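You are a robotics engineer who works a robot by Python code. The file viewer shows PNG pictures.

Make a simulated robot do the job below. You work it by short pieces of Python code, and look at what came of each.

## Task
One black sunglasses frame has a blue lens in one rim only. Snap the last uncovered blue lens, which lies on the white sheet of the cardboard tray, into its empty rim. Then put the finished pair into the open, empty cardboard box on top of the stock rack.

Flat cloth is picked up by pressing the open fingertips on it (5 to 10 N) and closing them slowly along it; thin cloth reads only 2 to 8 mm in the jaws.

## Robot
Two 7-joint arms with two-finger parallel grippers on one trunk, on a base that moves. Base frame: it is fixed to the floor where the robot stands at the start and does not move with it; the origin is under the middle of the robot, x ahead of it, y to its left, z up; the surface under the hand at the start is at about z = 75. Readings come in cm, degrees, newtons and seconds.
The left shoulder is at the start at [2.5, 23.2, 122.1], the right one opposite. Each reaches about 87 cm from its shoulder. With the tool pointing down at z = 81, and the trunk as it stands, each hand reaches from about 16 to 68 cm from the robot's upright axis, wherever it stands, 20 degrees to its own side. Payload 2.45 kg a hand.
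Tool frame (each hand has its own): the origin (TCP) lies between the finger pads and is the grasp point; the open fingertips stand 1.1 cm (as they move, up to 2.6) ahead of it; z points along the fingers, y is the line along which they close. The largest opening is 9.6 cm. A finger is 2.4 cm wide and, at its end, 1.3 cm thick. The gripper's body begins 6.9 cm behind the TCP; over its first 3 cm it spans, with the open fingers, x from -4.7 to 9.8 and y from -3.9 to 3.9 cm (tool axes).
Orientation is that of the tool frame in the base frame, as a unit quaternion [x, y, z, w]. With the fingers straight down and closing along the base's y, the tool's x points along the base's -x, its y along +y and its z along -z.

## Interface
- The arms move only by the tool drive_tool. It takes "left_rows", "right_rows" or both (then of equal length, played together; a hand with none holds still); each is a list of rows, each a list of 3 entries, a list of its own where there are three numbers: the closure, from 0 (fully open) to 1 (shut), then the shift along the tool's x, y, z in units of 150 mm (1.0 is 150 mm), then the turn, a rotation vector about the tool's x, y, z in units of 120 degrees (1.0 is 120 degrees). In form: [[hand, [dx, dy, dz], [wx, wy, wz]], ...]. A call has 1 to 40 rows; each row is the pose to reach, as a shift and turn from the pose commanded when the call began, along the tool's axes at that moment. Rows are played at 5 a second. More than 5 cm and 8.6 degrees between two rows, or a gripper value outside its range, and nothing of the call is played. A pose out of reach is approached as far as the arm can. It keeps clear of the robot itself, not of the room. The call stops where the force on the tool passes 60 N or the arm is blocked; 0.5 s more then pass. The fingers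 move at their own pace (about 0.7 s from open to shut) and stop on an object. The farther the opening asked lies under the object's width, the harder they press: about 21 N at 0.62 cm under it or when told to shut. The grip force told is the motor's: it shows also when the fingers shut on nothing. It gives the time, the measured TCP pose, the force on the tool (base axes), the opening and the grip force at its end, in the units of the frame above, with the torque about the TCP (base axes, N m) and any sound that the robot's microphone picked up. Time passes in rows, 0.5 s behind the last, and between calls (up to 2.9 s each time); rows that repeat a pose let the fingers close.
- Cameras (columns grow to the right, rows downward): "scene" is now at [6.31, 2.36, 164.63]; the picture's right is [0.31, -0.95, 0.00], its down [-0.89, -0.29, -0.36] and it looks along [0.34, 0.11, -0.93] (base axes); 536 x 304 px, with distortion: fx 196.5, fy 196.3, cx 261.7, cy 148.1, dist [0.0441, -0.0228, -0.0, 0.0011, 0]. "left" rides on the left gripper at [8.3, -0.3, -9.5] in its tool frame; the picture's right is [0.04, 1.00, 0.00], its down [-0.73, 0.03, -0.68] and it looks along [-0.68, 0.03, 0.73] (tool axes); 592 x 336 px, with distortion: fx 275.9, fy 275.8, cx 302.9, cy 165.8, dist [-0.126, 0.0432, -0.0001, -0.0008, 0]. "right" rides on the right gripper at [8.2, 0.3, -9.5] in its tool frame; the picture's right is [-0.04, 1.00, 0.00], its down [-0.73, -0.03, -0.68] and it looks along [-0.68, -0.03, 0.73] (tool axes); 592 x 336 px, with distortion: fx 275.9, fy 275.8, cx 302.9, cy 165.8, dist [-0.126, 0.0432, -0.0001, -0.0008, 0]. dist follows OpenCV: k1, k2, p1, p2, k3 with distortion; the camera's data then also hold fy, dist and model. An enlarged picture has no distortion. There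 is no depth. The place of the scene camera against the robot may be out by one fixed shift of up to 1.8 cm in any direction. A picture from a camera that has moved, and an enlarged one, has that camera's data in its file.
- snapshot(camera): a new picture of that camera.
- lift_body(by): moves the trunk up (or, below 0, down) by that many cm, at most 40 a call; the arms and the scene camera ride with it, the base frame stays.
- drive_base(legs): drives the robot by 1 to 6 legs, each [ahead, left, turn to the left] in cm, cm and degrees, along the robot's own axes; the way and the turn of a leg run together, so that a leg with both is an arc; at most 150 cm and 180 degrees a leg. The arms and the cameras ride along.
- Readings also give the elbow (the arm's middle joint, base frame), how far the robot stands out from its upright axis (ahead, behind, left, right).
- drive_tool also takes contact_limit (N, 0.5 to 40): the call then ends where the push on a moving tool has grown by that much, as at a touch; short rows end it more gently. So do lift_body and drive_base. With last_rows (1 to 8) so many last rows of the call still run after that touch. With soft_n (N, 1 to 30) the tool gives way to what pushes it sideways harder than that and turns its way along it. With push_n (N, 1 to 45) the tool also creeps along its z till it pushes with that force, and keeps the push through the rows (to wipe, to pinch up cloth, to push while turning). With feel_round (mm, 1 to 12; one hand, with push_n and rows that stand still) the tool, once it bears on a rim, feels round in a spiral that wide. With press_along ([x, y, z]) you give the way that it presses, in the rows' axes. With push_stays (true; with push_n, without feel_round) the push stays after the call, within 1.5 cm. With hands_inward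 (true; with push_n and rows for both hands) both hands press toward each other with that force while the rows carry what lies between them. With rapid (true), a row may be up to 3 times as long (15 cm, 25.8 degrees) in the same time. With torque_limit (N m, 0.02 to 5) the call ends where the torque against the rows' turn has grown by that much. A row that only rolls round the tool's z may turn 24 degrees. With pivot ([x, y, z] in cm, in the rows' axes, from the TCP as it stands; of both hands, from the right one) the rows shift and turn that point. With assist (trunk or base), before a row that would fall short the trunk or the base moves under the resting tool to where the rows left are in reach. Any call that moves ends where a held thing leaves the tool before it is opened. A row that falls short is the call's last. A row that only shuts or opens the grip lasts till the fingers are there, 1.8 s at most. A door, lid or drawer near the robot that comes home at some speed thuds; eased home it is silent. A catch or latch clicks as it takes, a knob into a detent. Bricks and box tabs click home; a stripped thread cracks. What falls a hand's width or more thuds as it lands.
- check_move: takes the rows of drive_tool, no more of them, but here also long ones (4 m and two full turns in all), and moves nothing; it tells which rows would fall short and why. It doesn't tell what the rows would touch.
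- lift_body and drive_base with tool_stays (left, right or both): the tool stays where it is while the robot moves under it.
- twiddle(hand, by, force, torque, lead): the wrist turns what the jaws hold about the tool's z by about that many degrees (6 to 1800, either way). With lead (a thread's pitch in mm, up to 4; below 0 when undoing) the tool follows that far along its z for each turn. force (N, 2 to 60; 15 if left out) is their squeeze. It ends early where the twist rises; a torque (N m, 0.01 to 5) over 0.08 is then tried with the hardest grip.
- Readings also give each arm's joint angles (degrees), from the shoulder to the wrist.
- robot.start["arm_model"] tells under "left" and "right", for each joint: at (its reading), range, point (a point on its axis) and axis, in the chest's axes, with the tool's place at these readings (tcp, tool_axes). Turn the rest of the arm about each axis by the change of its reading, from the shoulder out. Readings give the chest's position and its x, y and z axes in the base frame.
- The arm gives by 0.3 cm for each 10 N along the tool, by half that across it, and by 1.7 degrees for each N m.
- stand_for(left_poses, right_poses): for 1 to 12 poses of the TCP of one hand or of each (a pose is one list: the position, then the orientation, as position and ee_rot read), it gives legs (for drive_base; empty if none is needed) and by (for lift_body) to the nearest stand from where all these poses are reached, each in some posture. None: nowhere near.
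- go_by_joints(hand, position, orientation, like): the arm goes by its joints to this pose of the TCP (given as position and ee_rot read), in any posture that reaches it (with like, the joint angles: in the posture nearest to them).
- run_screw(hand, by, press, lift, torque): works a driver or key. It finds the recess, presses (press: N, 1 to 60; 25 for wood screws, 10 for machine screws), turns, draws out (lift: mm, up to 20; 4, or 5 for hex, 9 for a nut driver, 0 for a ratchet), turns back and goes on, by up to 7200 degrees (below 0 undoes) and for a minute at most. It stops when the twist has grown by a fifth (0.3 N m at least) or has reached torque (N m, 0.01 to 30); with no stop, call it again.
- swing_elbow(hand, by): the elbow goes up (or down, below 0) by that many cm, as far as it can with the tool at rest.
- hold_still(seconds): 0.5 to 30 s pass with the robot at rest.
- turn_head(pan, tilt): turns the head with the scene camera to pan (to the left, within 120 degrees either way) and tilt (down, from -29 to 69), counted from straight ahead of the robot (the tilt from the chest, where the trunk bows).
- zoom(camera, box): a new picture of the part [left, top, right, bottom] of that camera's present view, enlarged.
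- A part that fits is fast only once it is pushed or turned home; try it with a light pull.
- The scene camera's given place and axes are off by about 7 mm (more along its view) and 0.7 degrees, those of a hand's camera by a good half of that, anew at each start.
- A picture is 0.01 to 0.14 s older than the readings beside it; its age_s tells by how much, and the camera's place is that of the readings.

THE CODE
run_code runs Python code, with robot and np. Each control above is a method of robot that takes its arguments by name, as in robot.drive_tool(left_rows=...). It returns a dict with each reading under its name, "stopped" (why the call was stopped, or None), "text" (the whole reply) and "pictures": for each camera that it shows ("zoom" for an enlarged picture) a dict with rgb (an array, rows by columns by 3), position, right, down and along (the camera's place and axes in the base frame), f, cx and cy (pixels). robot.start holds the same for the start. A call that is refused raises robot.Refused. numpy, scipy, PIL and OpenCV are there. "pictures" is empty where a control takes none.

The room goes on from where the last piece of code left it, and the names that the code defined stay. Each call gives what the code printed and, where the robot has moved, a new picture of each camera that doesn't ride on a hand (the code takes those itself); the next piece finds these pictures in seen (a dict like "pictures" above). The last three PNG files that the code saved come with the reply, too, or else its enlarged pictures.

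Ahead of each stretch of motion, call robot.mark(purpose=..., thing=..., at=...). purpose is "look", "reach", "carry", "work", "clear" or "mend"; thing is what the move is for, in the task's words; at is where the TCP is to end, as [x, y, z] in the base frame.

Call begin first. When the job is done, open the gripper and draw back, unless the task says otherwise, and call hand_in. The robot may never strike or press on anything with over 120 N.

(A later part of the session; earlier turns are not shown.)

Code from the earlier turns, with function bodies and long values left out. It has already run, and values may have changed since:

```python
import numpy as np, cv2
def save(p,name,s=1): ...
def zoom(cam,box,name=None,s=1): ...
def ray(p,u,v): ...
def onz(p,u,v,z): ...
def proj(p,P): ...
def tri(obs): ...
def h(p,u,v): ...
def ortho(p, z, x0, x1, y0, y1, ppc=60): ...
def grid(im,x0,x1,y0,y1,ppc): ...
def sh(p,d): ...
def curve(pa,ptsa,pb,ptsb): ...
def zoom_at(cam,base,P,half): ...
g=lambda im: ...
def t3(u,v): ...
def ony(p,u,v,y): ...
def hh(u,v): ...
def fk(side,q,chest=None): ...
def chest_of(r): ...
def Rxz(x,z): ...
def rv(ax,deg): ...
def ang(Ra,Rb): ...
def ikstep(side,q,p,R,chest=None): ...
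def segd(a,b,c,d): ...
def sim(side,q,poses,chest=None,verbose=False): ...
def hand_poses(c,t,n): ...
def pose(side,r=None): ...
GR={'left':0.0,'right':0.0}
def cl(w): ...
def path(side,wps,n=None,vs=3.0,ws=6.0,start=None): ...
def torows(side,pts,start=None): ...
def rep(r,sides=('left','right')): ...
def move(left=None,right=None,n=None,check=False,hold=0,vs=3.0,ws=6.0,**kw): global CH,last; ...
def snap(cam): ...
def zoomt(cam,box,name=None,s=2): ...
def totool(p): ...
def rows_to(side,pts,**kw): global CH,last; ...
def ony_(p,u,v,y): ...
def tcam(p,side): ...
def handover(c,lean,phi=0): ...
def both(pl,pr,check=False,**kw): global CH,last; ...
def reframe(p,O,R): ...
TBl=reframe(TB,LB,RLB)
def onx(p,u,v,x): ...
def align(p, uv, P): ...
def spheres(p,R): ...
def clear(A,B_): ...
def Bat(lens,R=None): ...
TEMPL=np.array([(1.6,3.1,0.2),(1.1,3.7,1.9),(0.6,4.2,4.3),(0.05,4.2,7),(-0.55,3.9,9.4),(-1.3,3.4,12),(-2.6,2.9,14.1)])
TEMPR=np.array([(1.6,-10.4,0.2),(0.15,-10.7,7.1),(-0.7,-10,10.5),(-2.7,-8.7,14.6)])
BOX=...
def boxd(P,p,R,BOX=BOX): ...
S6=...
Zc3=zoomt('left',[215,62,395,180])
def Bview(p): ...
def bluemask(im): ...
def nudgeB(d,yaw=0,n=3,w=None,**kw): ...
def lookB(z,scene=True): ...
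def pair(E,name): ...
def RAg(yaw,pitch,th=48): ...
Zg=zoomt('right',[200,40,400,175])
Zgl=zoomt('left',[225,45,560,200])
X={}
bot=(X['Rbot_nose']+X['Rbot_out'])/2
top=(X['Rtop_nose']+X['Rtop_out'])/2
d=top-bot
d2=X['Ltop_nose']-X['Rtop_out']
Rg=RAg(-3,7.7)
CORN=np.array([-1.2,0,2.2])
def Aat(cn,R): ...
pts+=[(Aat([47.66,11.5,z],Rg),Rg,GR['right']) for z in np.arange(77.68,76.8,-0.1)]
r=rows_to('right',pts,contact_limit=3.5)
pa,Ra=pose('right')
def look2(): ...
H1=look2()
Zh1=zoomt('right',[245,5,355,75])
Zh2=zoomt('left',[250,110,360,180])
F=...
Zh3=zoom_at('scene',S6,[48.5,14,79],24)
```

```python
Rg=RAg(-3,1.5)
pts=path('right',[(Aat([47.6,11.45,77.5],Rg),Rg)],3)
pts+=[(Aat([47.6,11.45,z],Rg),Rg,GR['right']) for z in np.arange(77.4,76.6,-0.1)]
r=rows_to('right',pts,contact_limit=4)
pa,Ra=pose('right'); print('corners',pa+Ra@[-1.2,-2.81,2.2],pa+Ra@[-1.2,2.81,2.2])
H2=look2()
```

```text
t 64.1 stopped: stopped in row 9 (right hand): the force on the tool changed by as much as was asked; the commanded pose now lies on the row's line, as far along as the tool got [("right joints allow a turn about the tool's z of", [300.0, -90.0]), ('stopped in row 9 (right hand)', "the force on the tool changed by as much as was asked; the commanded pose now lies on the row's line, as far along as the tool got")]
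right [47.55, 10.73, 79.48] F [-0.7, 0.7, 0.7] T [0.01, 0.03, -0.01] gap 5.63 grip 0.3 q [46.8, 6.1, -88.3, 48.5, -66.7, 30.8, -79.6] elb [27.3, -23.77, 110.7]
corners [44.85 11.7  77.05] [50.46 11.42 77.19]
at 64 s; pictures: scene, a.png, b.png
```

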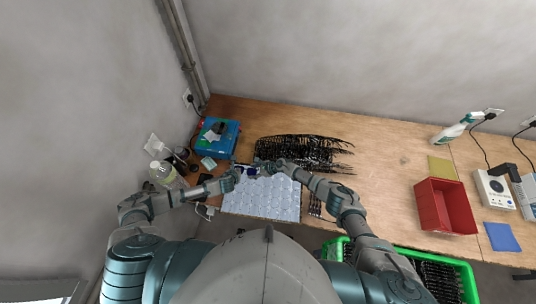

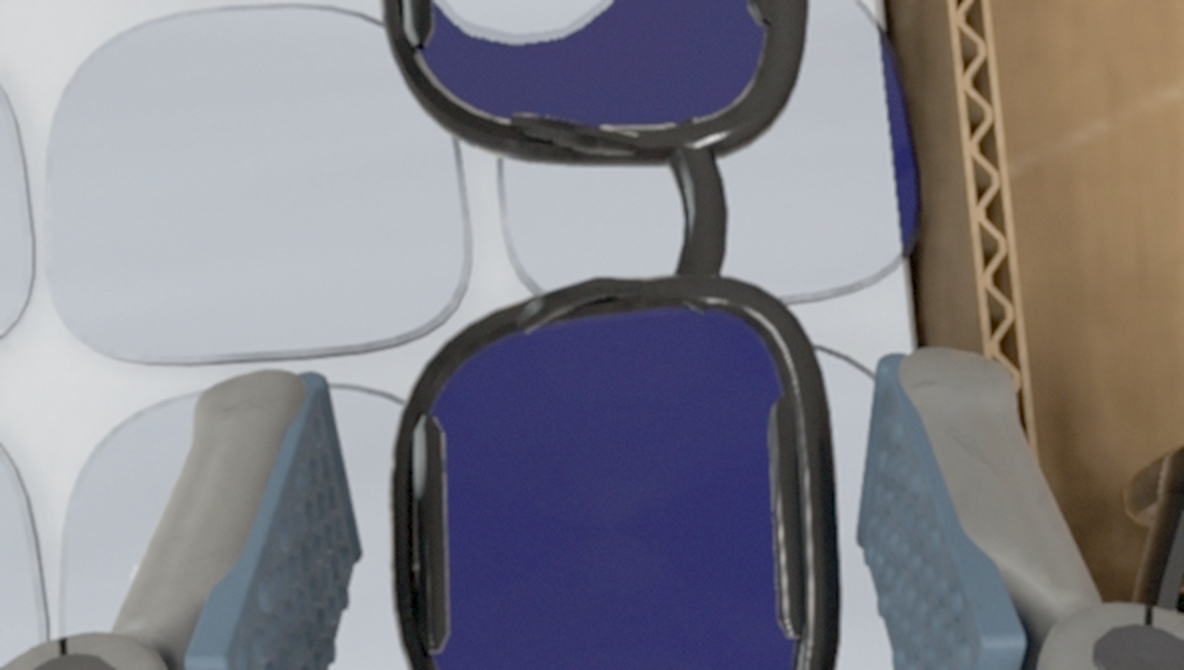

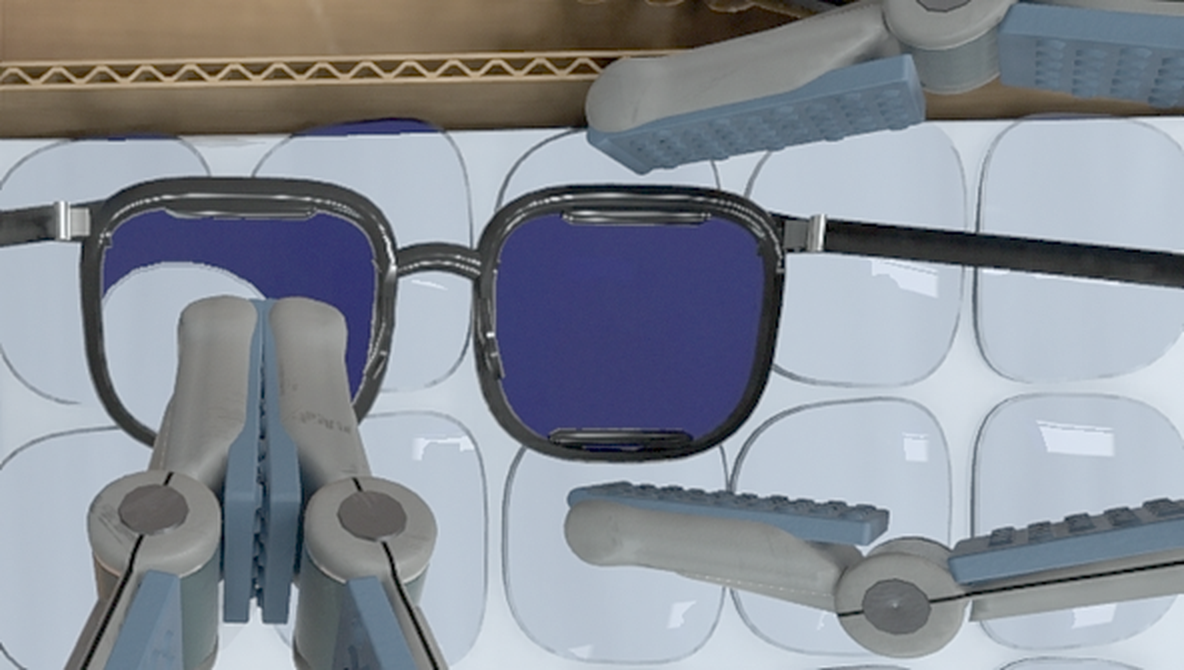

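```python
pa,Ra=pose('right')
r=rows_to('right',[(pa,Ra,cl(w)) for w in (5.2,4.8,4.4,4.0,4.0)])
H3=look2(); save(g(H3[1]['rgb']),'c.png',2)
if r['right_grasp_force']>8:
    pa,Ra=pose('right'); pb,Rb=pose('left')
    robot.mark(purpose='carry',thing='black sunglasses frame, onto firm support',at=[45.5,8.2,79.5])
    pr=[(pa+[0,0,z],Ra,GR['right']) for z in (0.15,0.35,0.6,0.9,1.2)]
    pl=[(pb+np.array([-1.5,0,1.2])*s,Rb,1.0) for s in (0.2,0.45,0.7,0.9,1)]
    r=both(pl,pr,contact_limit=8)
    H4=look2()
```

```text
t 65.6 stopped: None [('left_mean force', [-0.05, 0.26, 0.24]), ('right_mean force', [-0.52, 0.08, 2.6]), ("right joints allow a turn about the tool's z of", [300.0, -90.0])]
right [47.53, 10.72, 79.53] F [-0.3, 0.0, 2.8] T [0.03, 0.09, -0.01] gap 4.84 grip 20.3 q [46.8, 6.1, -88.1, 48.3, -66.4, 31.2, -79.9] elb [27.04, -23.93, 110.57]
t 67.1 stopped: None [("left joints allow a turn about the tool's z of", [120.0, -240.0]), ("right joints allow a turn about the tool's z of", [310.0, -100.0])]
left [44.08, 18.69, 82.72] F [-0.5, 0.1, 0.4] T [0.03, 0.0, 0.02] gap 0.03 grip 16.1 q [25.8, 42.9, -72.2, 103.9, -0.7, -57.0, -105.3] elb [14.46, 44.59, 110.24]
right [47.6, 10.63, 80.77] F [0.5, 0.1, -0.3] T [-0.01, -0.01, 0.01] gap 4.84 grip 20.3 q [48.3, 7.7, -89.9, 52.2, -67.9, 29.9, -75.8] elb [27.56, -24.79, 111.55]
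at 67 s; pictures: scene, c.png, a.png, b.png
```

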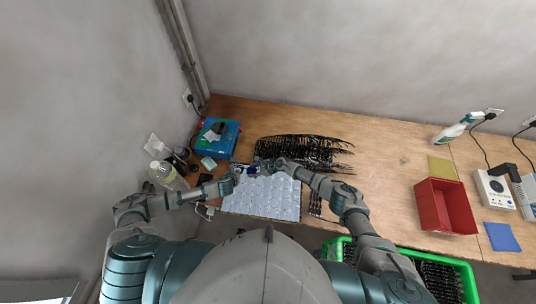

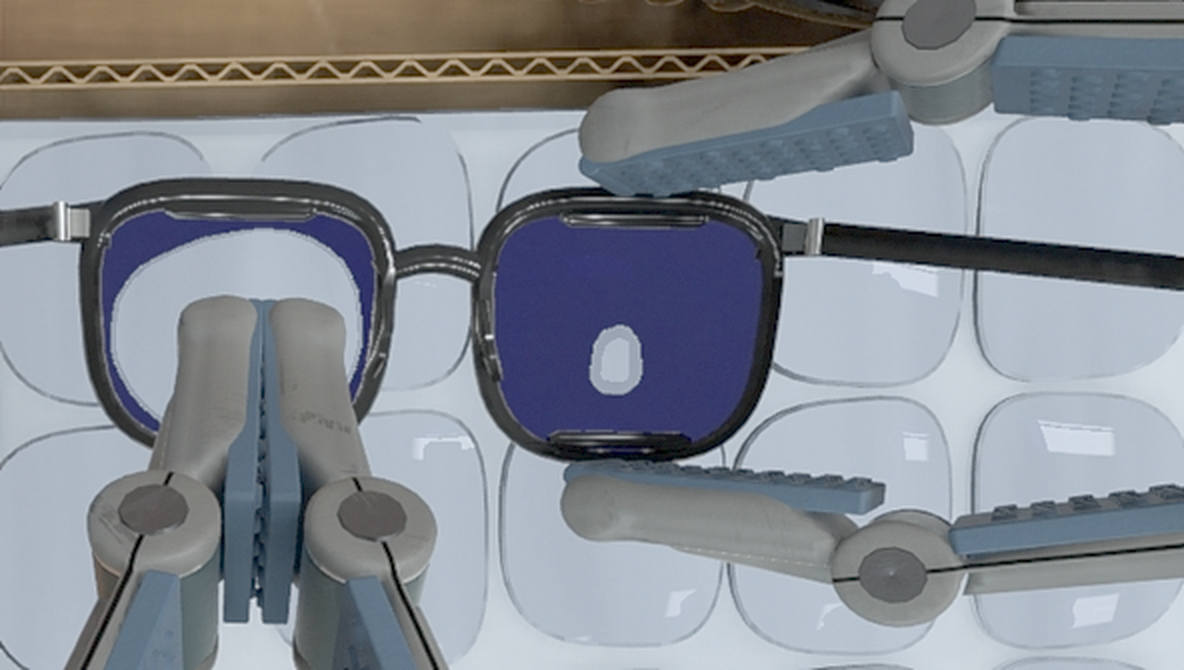

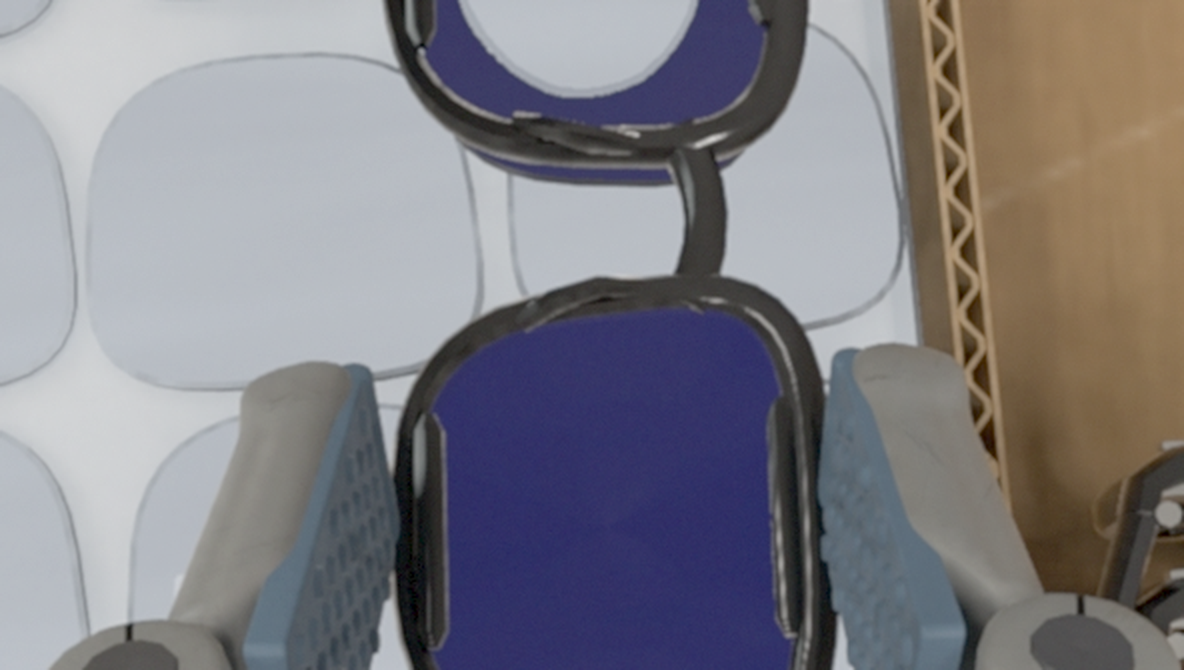

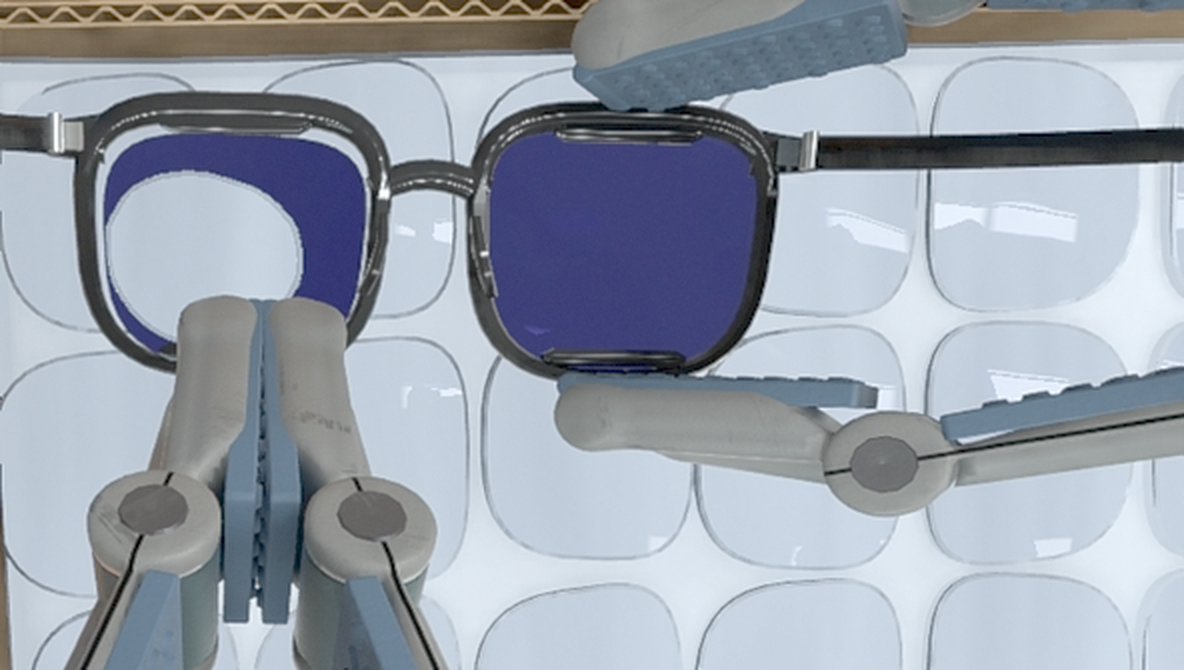

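```python
Zi1=zoomt('left',[230,60,350,150]); save(g(Zi1['rgb']),'a.png',2)
Zi2=zoomt('right',[240,0,370,85]); save(g(Zi2['rgb']),'b.png',2)
Zi3=zoom_at('scene',S6,[48.5,17,78],20); save(g(Zi3['rgb']),'c.png',2)
```

```text
at 67 s; pictures: a.png, b.png, c.png
```

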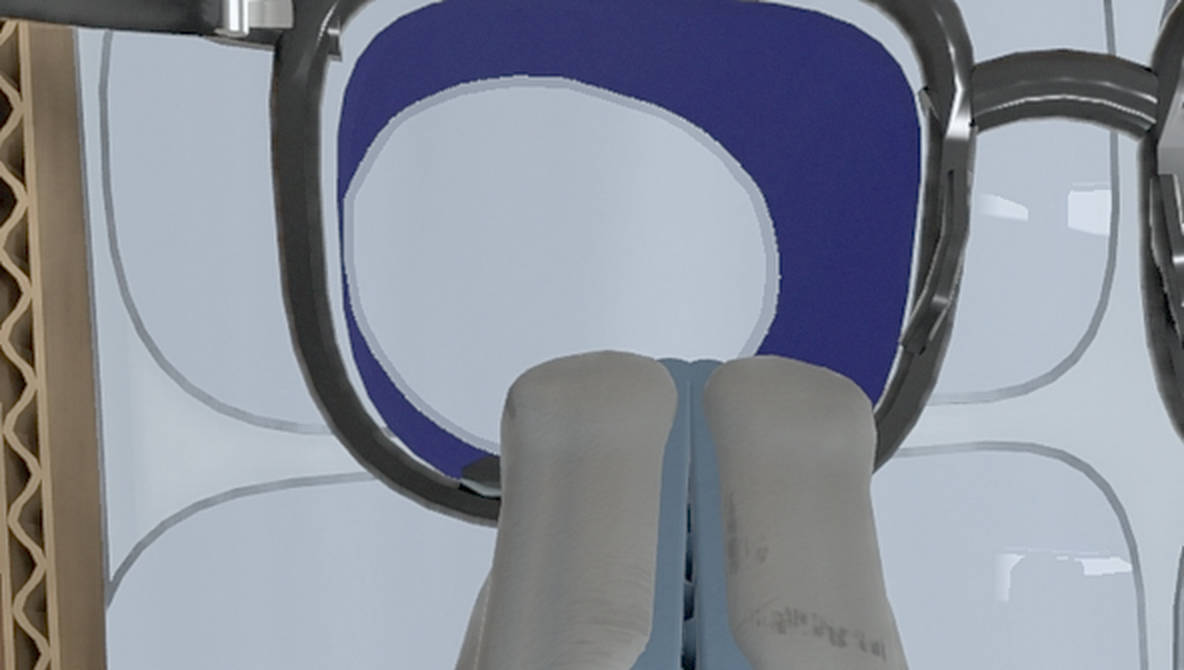

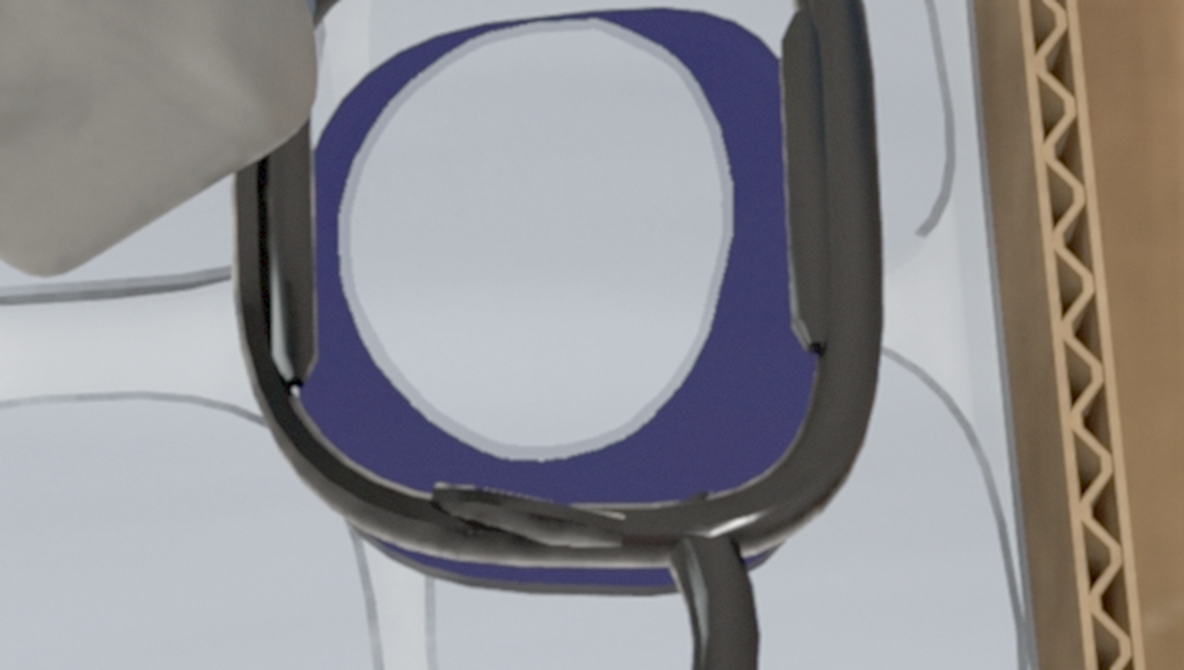

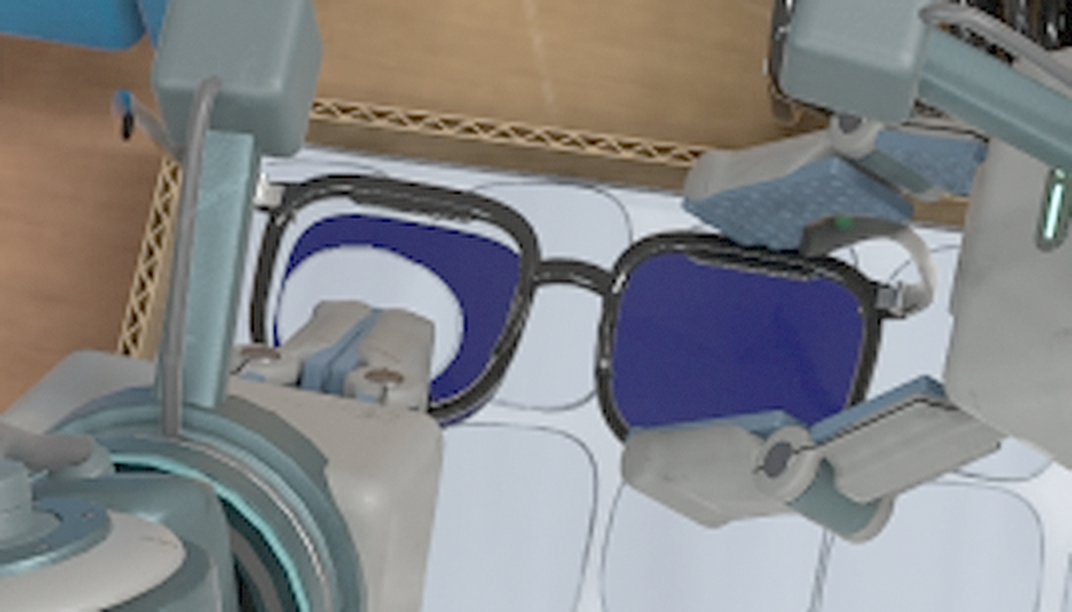

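```python
for k,(u,v) in {'lens outer end':((660,10),(338,150)),'lens nose end':((640,587),(921,140)),'patch nose':((540,460),(780,270)),'patch outer':((560,18),(342,225)),
 'bridge stub':((703,495),(922,92)),'nosepad end':((437,487),(908,350)),
 'cov2 left edge':((60,398),(640,600)),}.items():
    print(k,tri([h(Zi2,*u),h(Zi1,*v)]))
for k,(u,v) in {'Ltop_nose':((818,350),(311,127)),'Ltop_out':((800,10),(158,122))}.items(): print(k,tri([h(Zi2,*u),h(H4[1],*v)]))
for k,(u,v) in {'Rbot_nose':((425,415),(542,357)),'Rbot_out':((436,651),(687,358)),'Rtop_nose':((783,398),(553,133)),'Rtop_out':((793,636),(702,137)),'cov(49,16) right edge':((650,333),(453,150)),'cov(43,16) right':((220,390),(467,450))}.items(): print(k,tri([h(H4[0],*u),h(H4[1],*v)]))
B=(40,53,7,24)
a=grid(g(ortho(H4[1],76.75,*B,60)),*B,60); b=grid(g(ortho(H4[0],76.75,*B,60)),*B,60)
save(np.vstack([a,b]),'a.png')
```

```text
lens outer end (array([49.01, 21.38, 77.22]), [0.02, 0.02])
lens nose end (array([48.65, 16.2 , 77.59]), [0.22, 0.22])
patch nose (array([47.78, 17.47, 77.22]), [0.07, 0.07])
patch outer (array([48.24, 21.33, 77.34]), [0.08, 0.08])
bridge stub (array([48.96, 16.38, 78.59]), [0.04, 0.04])
nosepad end (array([46.89, 16.56, 78.65]), [0.01, 0.01])
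cov2 left edge (array([44.33, 18.55, 77.29]), [0.68, 0.68])
Ltop_nose (array([49.89, 17.41, 78.69]), [0.01, 0.01])
Ltop_out (array([49.99, 20.14, 78.77]), [0.03, 0.03])
Rbot_nose (array([45.65, 13.16, 78.47]), [0.05, 0.05])
Rbot_out (array([45.58, 10.43, 78.48]), [0.02, 0.02])
Rtop_nose (array([49.71, 12.99, 78.64]), [0.01, 0.01])
Rtop_out (array([49.57, 10.27, 78.69]), [0.01, 0.01])
cov(49,16) right edge (array([48.96, 14.4 , 77.97]), [0.74, 0.74])
cov(43,16) right (array([43.48, 14.12, 77.48]), [0.54, 0.54])
at 67 s; pictures: a.png
```

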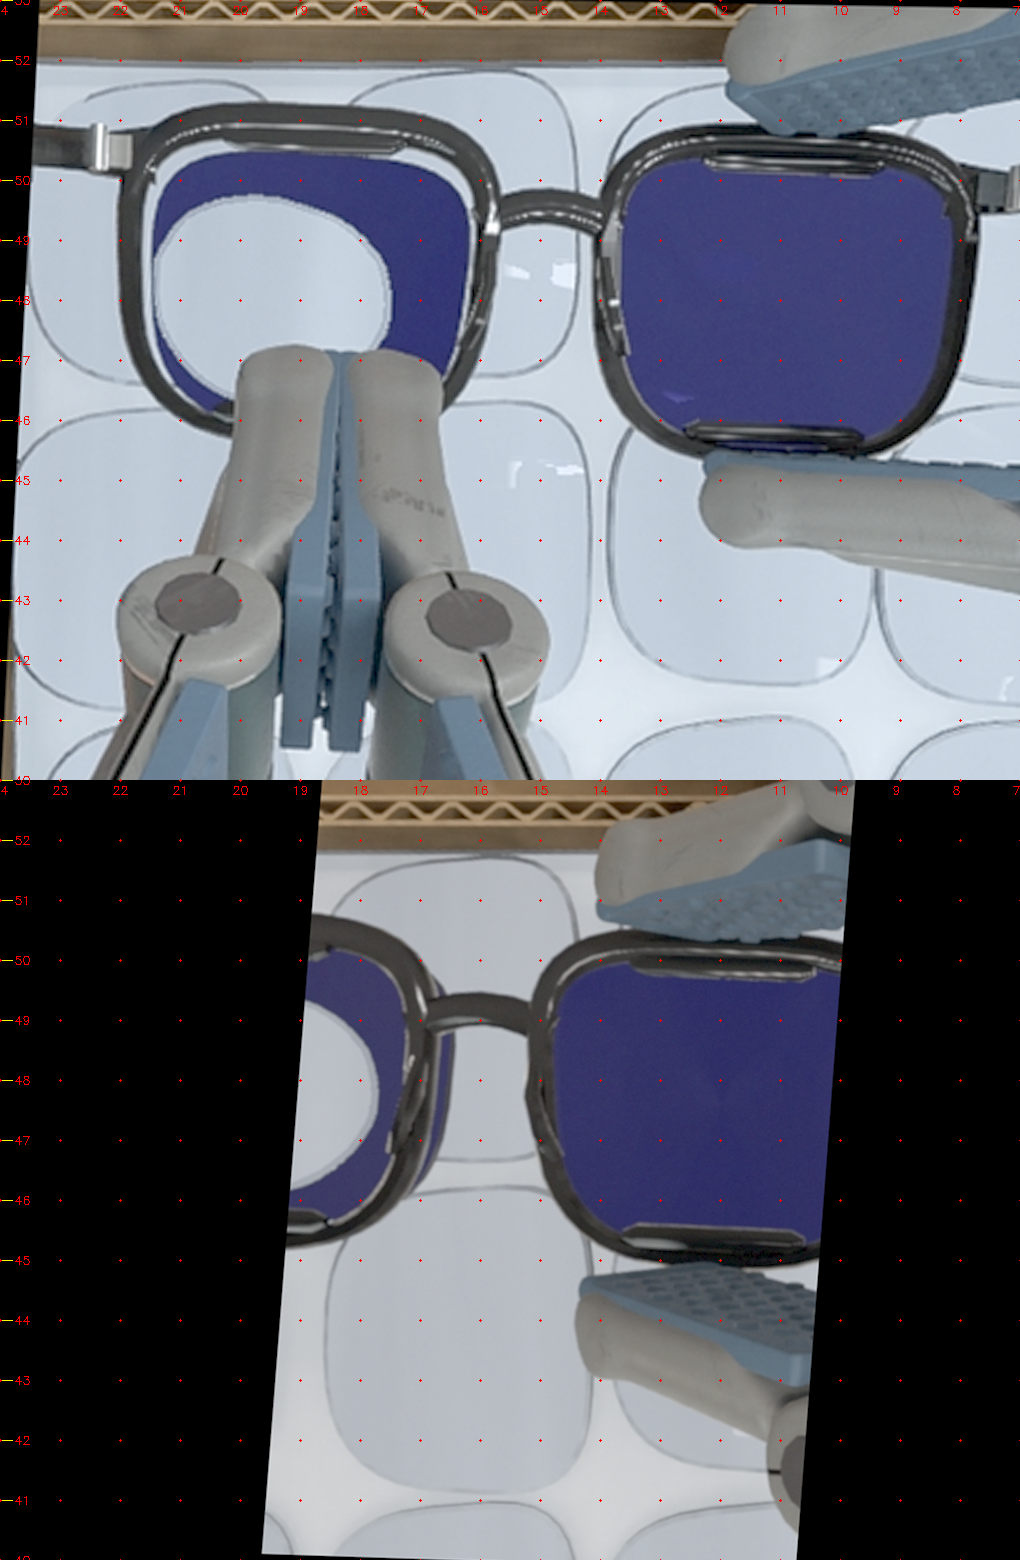

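```python
B=(-3.5,3.5,-3.5,3.5); o_=ortho(TBl,-3.15,*B,100)
m=bluemask(o_); n_,lab,st,cen=cv2.connectedComponentsWithStats(m); k=1+np.argmax(st[1:,4]); x,y,w_,h_,_=st[k]; print(w_,h_)
o2=ortho(Bview(Zc3),0,*B,100); m2=bluemask(o2); n_,lab2,st2,_=cv2.connectedComponentsWithStats(m2); k2=1+np.argmax(st2[1:,4])
cnt=cv2.convexHull(max(cv2.findContours((lab2==k2).astype(np.uint8),0,1)[0],key=len))[:,0,:].astype(float)
OUT=np.stack([3.5-(cnt[:,1]+.5)/100,3.5-(cnt[:,0]+.5)/100],1); OUT-=(OUT.max(0)+OUT.min(0))/2; print(OUT.max(0))
Zj=zoomt('left',[222,50,362,140])
B=(44.5,51.5,14.5,22.5)
def ov(p,z,cx,cy,yaw,B=B,ppc=100):
    im=grid(g(ortho(p,z,*B,ppc)),*B,ppc); Q=OUT@rv([0,0,1],yaw)[:2,:2].T+[cx,cy]
    P=np.stack([(B[3]-Q[:,1])*ppc-.5,(B[1]-Q[:,0])*ppc-.5],1)
    cv2.polylines(im,[(P*8).round().astype(np.int32)],True,(0,255,0),1,cv2.LINE_AA,3); return im
save(np.hstack([ov(Zj,77.3,48.07,18.8,-3),ov(Zj,78.62,47.95,18.88,-3)]),'a.png')
```

```text
526 436
[2.25 2.59]
at 67 s; pictures: a.png
```

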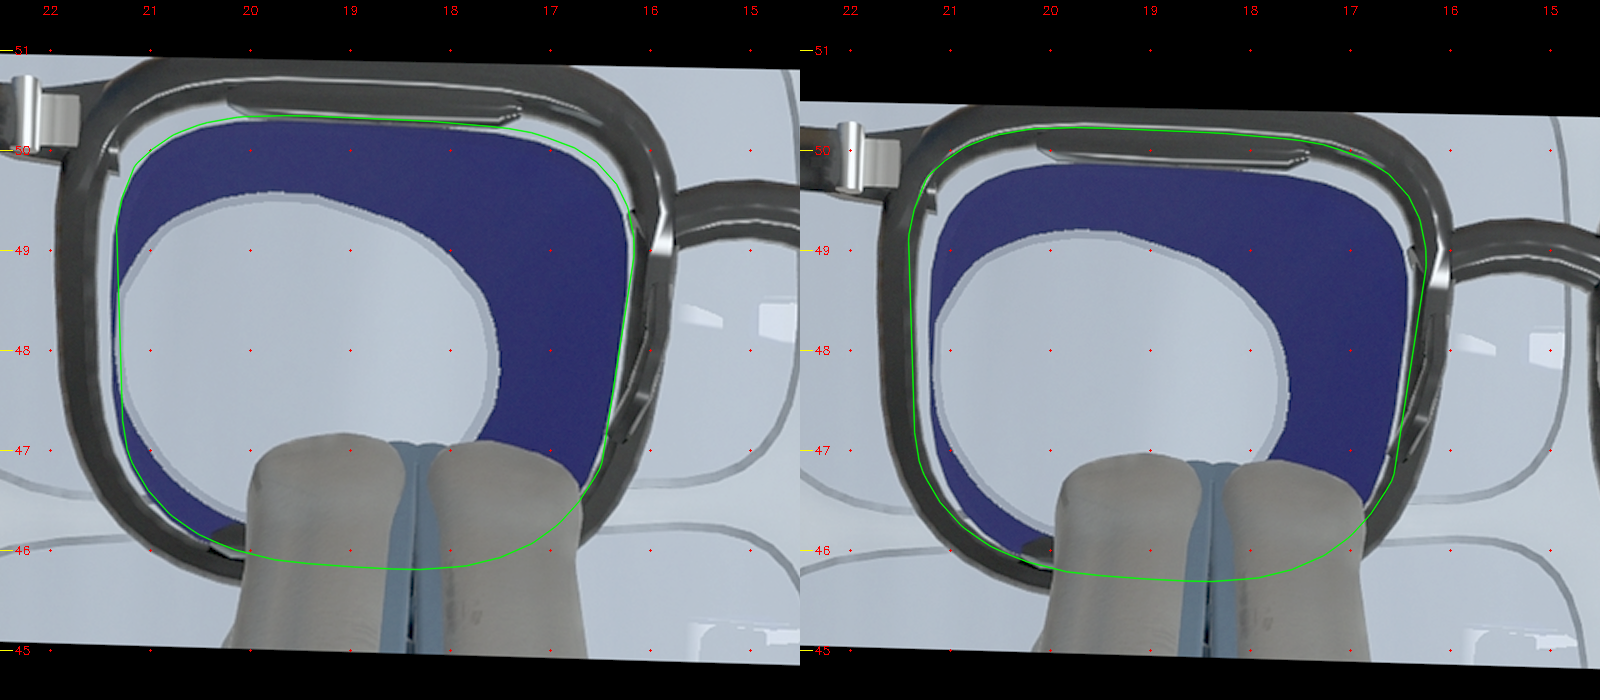

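```python
def RBt(yaw,th):
    s,c_=np.sin(np.radians(th)),np.cos(np.radians(th)); return rv([0,0,1],yaw)@Rxz([c_,0,s],[s,0,-c_])
CB=np.array([-1.2,0,2.3])
def Bcorner(p,R): return np.array(p)-R@CB
pa,Ra=pose('right'); pb,Rb=pose('left'); Rp=RBt(-3,48)
robot.mark(purpose='work',thing='empty rim, press it down over the blue lens',at=Bcorner([50.1,18.78,77.6],Rp).tolist())
pl=path('left',[(Bcorner([48.5,18.75,79.8],Rp),Rp),(Bcorner([50.1,18.78,78.4],Rp),Rp)],9)
pr=[(pa+np.array([0.04,-0.02,0])*min(1,2*s)+[0,0,-1.22*s],Ra,GR['right']) for s in (0.1,0.3,0.5,0.7,0.85,0.95,1)]
TW=np.vstack([TEMPL,TEMPR])@(rv([0,0,1],-3)@rv([0,1,0],-2.7)).T+[47.97,18.87,77.5]
print([boxd(TW+[0,0,1.2*max(0,1-i/5)],a[0],a[1],BOX[1:6]+BOX[7:]) for i,a in enumerate(pl)])
r=both(pl,pr)
def look3():
    a=zoomt('right',[230,0,380,100]); save(g(a['rgb']),'a.png',2)
    b=zoomt('left',[225,90,520,250]); save(g(b['rgb']),'b.png',2); return a,b
J1=look3(); pb,Rb=pose('left'); print('corner',pb+Rb@CB)
```

```text
[1.8, 1.8, 1.8, 1.9, 2.0, 2.1, 1.8, 1.4, 1.2]
t 69.2 stopped: None [("left joints allow a turn about the tool's z of", [130.0, -230.0]), ("right joints allow a turn about the tool's z of", [300.0, -90.0])]
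left [49.29, 18.81, 80.85] F [0.8, -0.5, 0.4] T [0.04, 0.01, 0.0] gap 0.03 grip 16.3 q [25.3, 37.4, -70.3, 91.2, -13.0, -47.6, -99.4] elb [15.37, 41.72, 108.36]
right [47.51, 10.7, 79.7] F [0.3, 0.0, 3.0] T [0.06, 0.06, 0.02] gap 4.84 grip 20.1 q [46.7, 6.1, -87.9, 48.3, -66.5, 31.3, -80.0] elb [27.2, -23.76, 110.74]
corner [50.2  18.75 78.42]
at 69 s; pictures: scene, a.png, b.png
```

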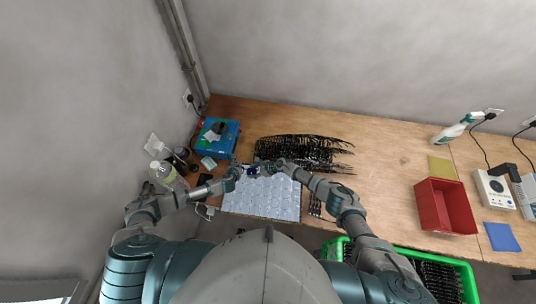

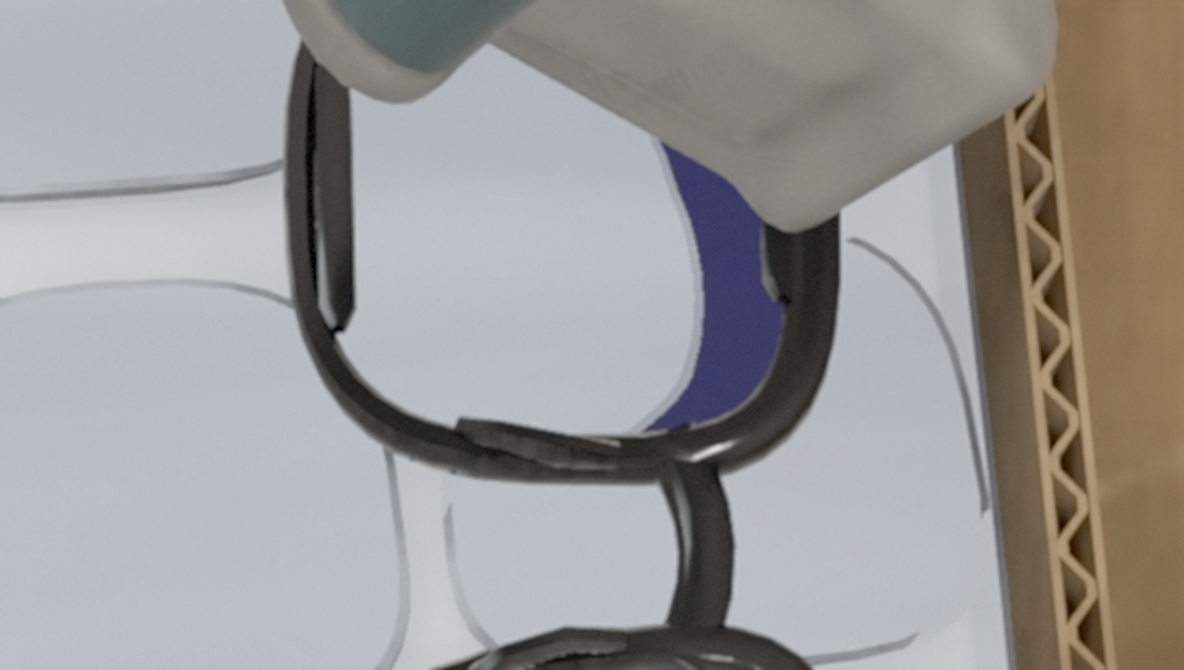

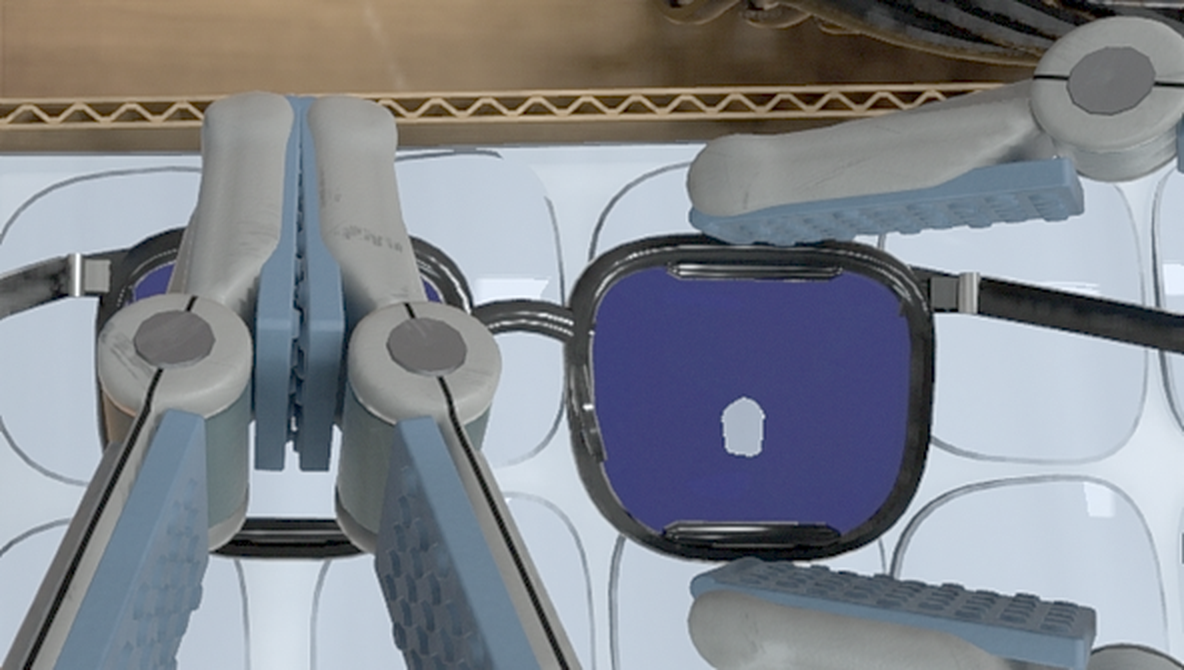

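```python
pb,Rb=pose('left')
r=rows_to('left',[(pb+np.array([-0.08,0,-0.55])*s,Rb,1.0) for s in (0.5,1)])
pb,Rb=pose('left'); dn=Rb.T@np.array([0,0,-1.])
r=rows_to('left',[(pb,Rb,1.0)]*6,push_n=30,press_along=dn.tolist()); rep(r,['right'])
print(r['text'][-200:])
J2=look3(); pb,Rb=pose('left'); print('corner',pb+Rb@CB)
```

```text
t 69.9 stopped: None [("left joints allow a turn about the tool's z of", [130.0, -230.0])]
left [49.05, 18.9, 80.33] F [0.0, 0.2, 0.1] T [0.01, 0.01, 0.0] gap 0.03 grip 16.7 q [25.0, 37.1, -70.3, 90.4, -13.7, -47.1, -98.9] elb [14.94, 41.7, 108.07]
t 71.7 stopped: None [('left_mean force', [3.23, 0.42, 17.99]), ('right_mean force', [-1.55, 0.33, 1.3]), ("left joints allow a turn about the tool's z of", [130.0, -240.0]), ('heard', 'snap')]
left [49.34, 18.74, 79.39] F [5.5, 2.4, 22.0] T [-0.1, -0.24, 0.03] gap 0.03 grip 15.0 q [24.3, 35.4, -69.7, 86.5, -17.1, -44.5, -96.8] elb [15.15, 40.83, 107.7]
t 71.7 stopped: None [('left_mean force', [3.23, 0.42, 17.99]), ('right_mean force', [-1.55, 0.33, 1.3]), ("left joints allow a turn about the tool's z of", [130.0, -240.0]), ('heard', 'snap')]
right [47.29, 10.53, 79.95] F [-5.7, -4.6, 7.8] T [-0.04, -0.01, 0.17] gap 4.19 grip 8.8 q [47.1, 6.1, -88.5, 48.5, -67.0, 31.3, -79.4] elb [27.33, -24.32, 110.79]
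07, 0.1]
stands out: [52.1, 27.6, 48.6, 30.9]
chest position: [-0.04, -0.05, 134.07]
chest axes: [[1.0, 0.0, -0.001], [0.0, 1.0, 0.0004], [0.001, -0.0004, 1.0]]
head pan, tilt: [7.9, 59.9]
heard: snap
corner [50.31 18.68 76.98]
at 72 s; pictures: scene, a.png, b.png
```

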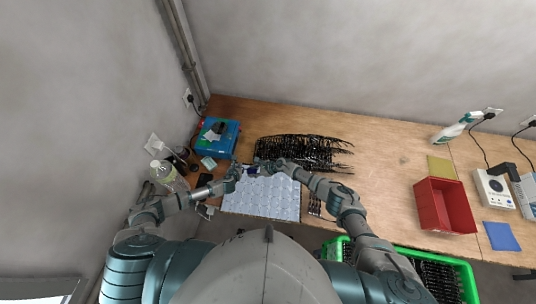

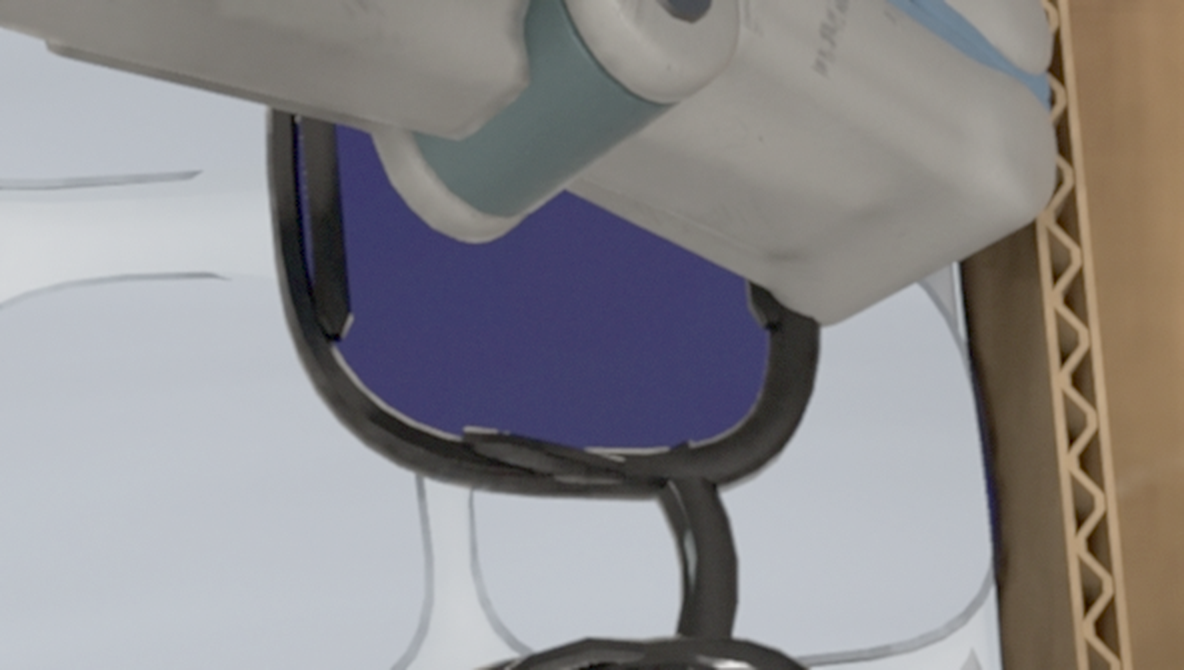

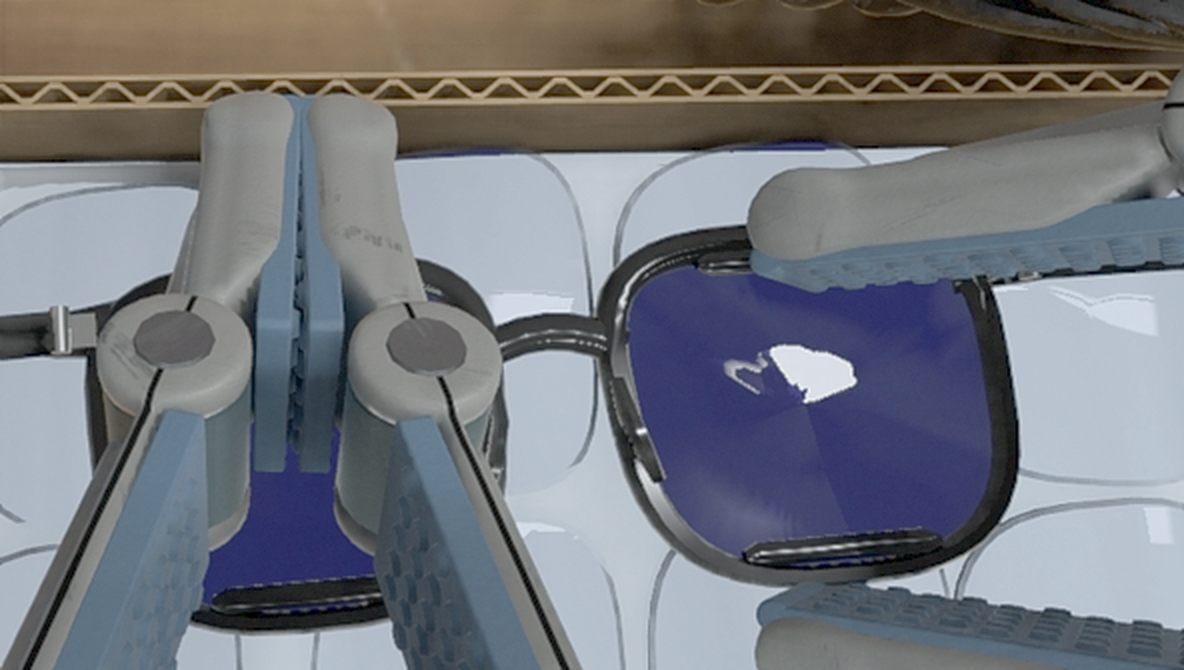

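```python
pa,Ra=pose('right'); pb,Rb=pose('left')
robot.mark(purpose='clear',thing='finished pair',at=(pb+[-4,0,3]).tolist())
pl=[(pb+np.array(d),Rb,1.0) for d in ([0,0,0.3],[-0.05,0,0.7],[-0.1,0,1.1],[-0.15,0,1.6],[-0.4,0,2.2],[-1.2,0,2.9],[-2.4,0,3.5],[-3.5,0,3.9],[-4,0,4.0])]
pr=[(pa+np.array(d),Ra,cl(w)) for d,w in (([0,0,0.1],4.0),([0,0,0.3],4.0),([0,0,0.5],4.5),([0,0,0.7],5.1),([0,0,0.9],5.65),([0,0,1.0],5.65))]
r=both(pl,pr)
K1=look2(); pa,Ra=pose('right'); print('corners',pa+Ra@[-1.2,-2.81,2.2],pa+Ra@[-1.2,2.81,2.2])
Zk=zoom_at('scene',S6,[46,13,79],34); save(Zk,'c.png',2)
```

```text
t 74.6 stopped: None [("left joints allow a turn about the tool's z of", [130.0, -240.0]), ("right joints allow a turn about the tool's z of", [300.0, -90.0])]
left [45.28, 18.91, 82.27] F [0.1, -0.5, -0.4] T [-0.02, 0.0, -0.05] gap 0.03 grip 16.4 q [21.7, 41.4, -70.3, 100.4, -15.4, -52.6, -98.1] elb [13.05, 43.55, 108.85]
right [47.56, 10.66, 80.48] F [0.2, 0.3, -0.5] T [0.03, 0.02, 0.01] gap 5.59 grip 0.1 q [48.2, 7.3, -89.8, 51.5, -68.0, 30.2, -76.2] elb [27.56, -24.63, 111.47]
corners [44.86 11.61 78.04] [50.47 11.34 78.19]
at 75 s; pictures: scene, a.png, b.png, c.png
```

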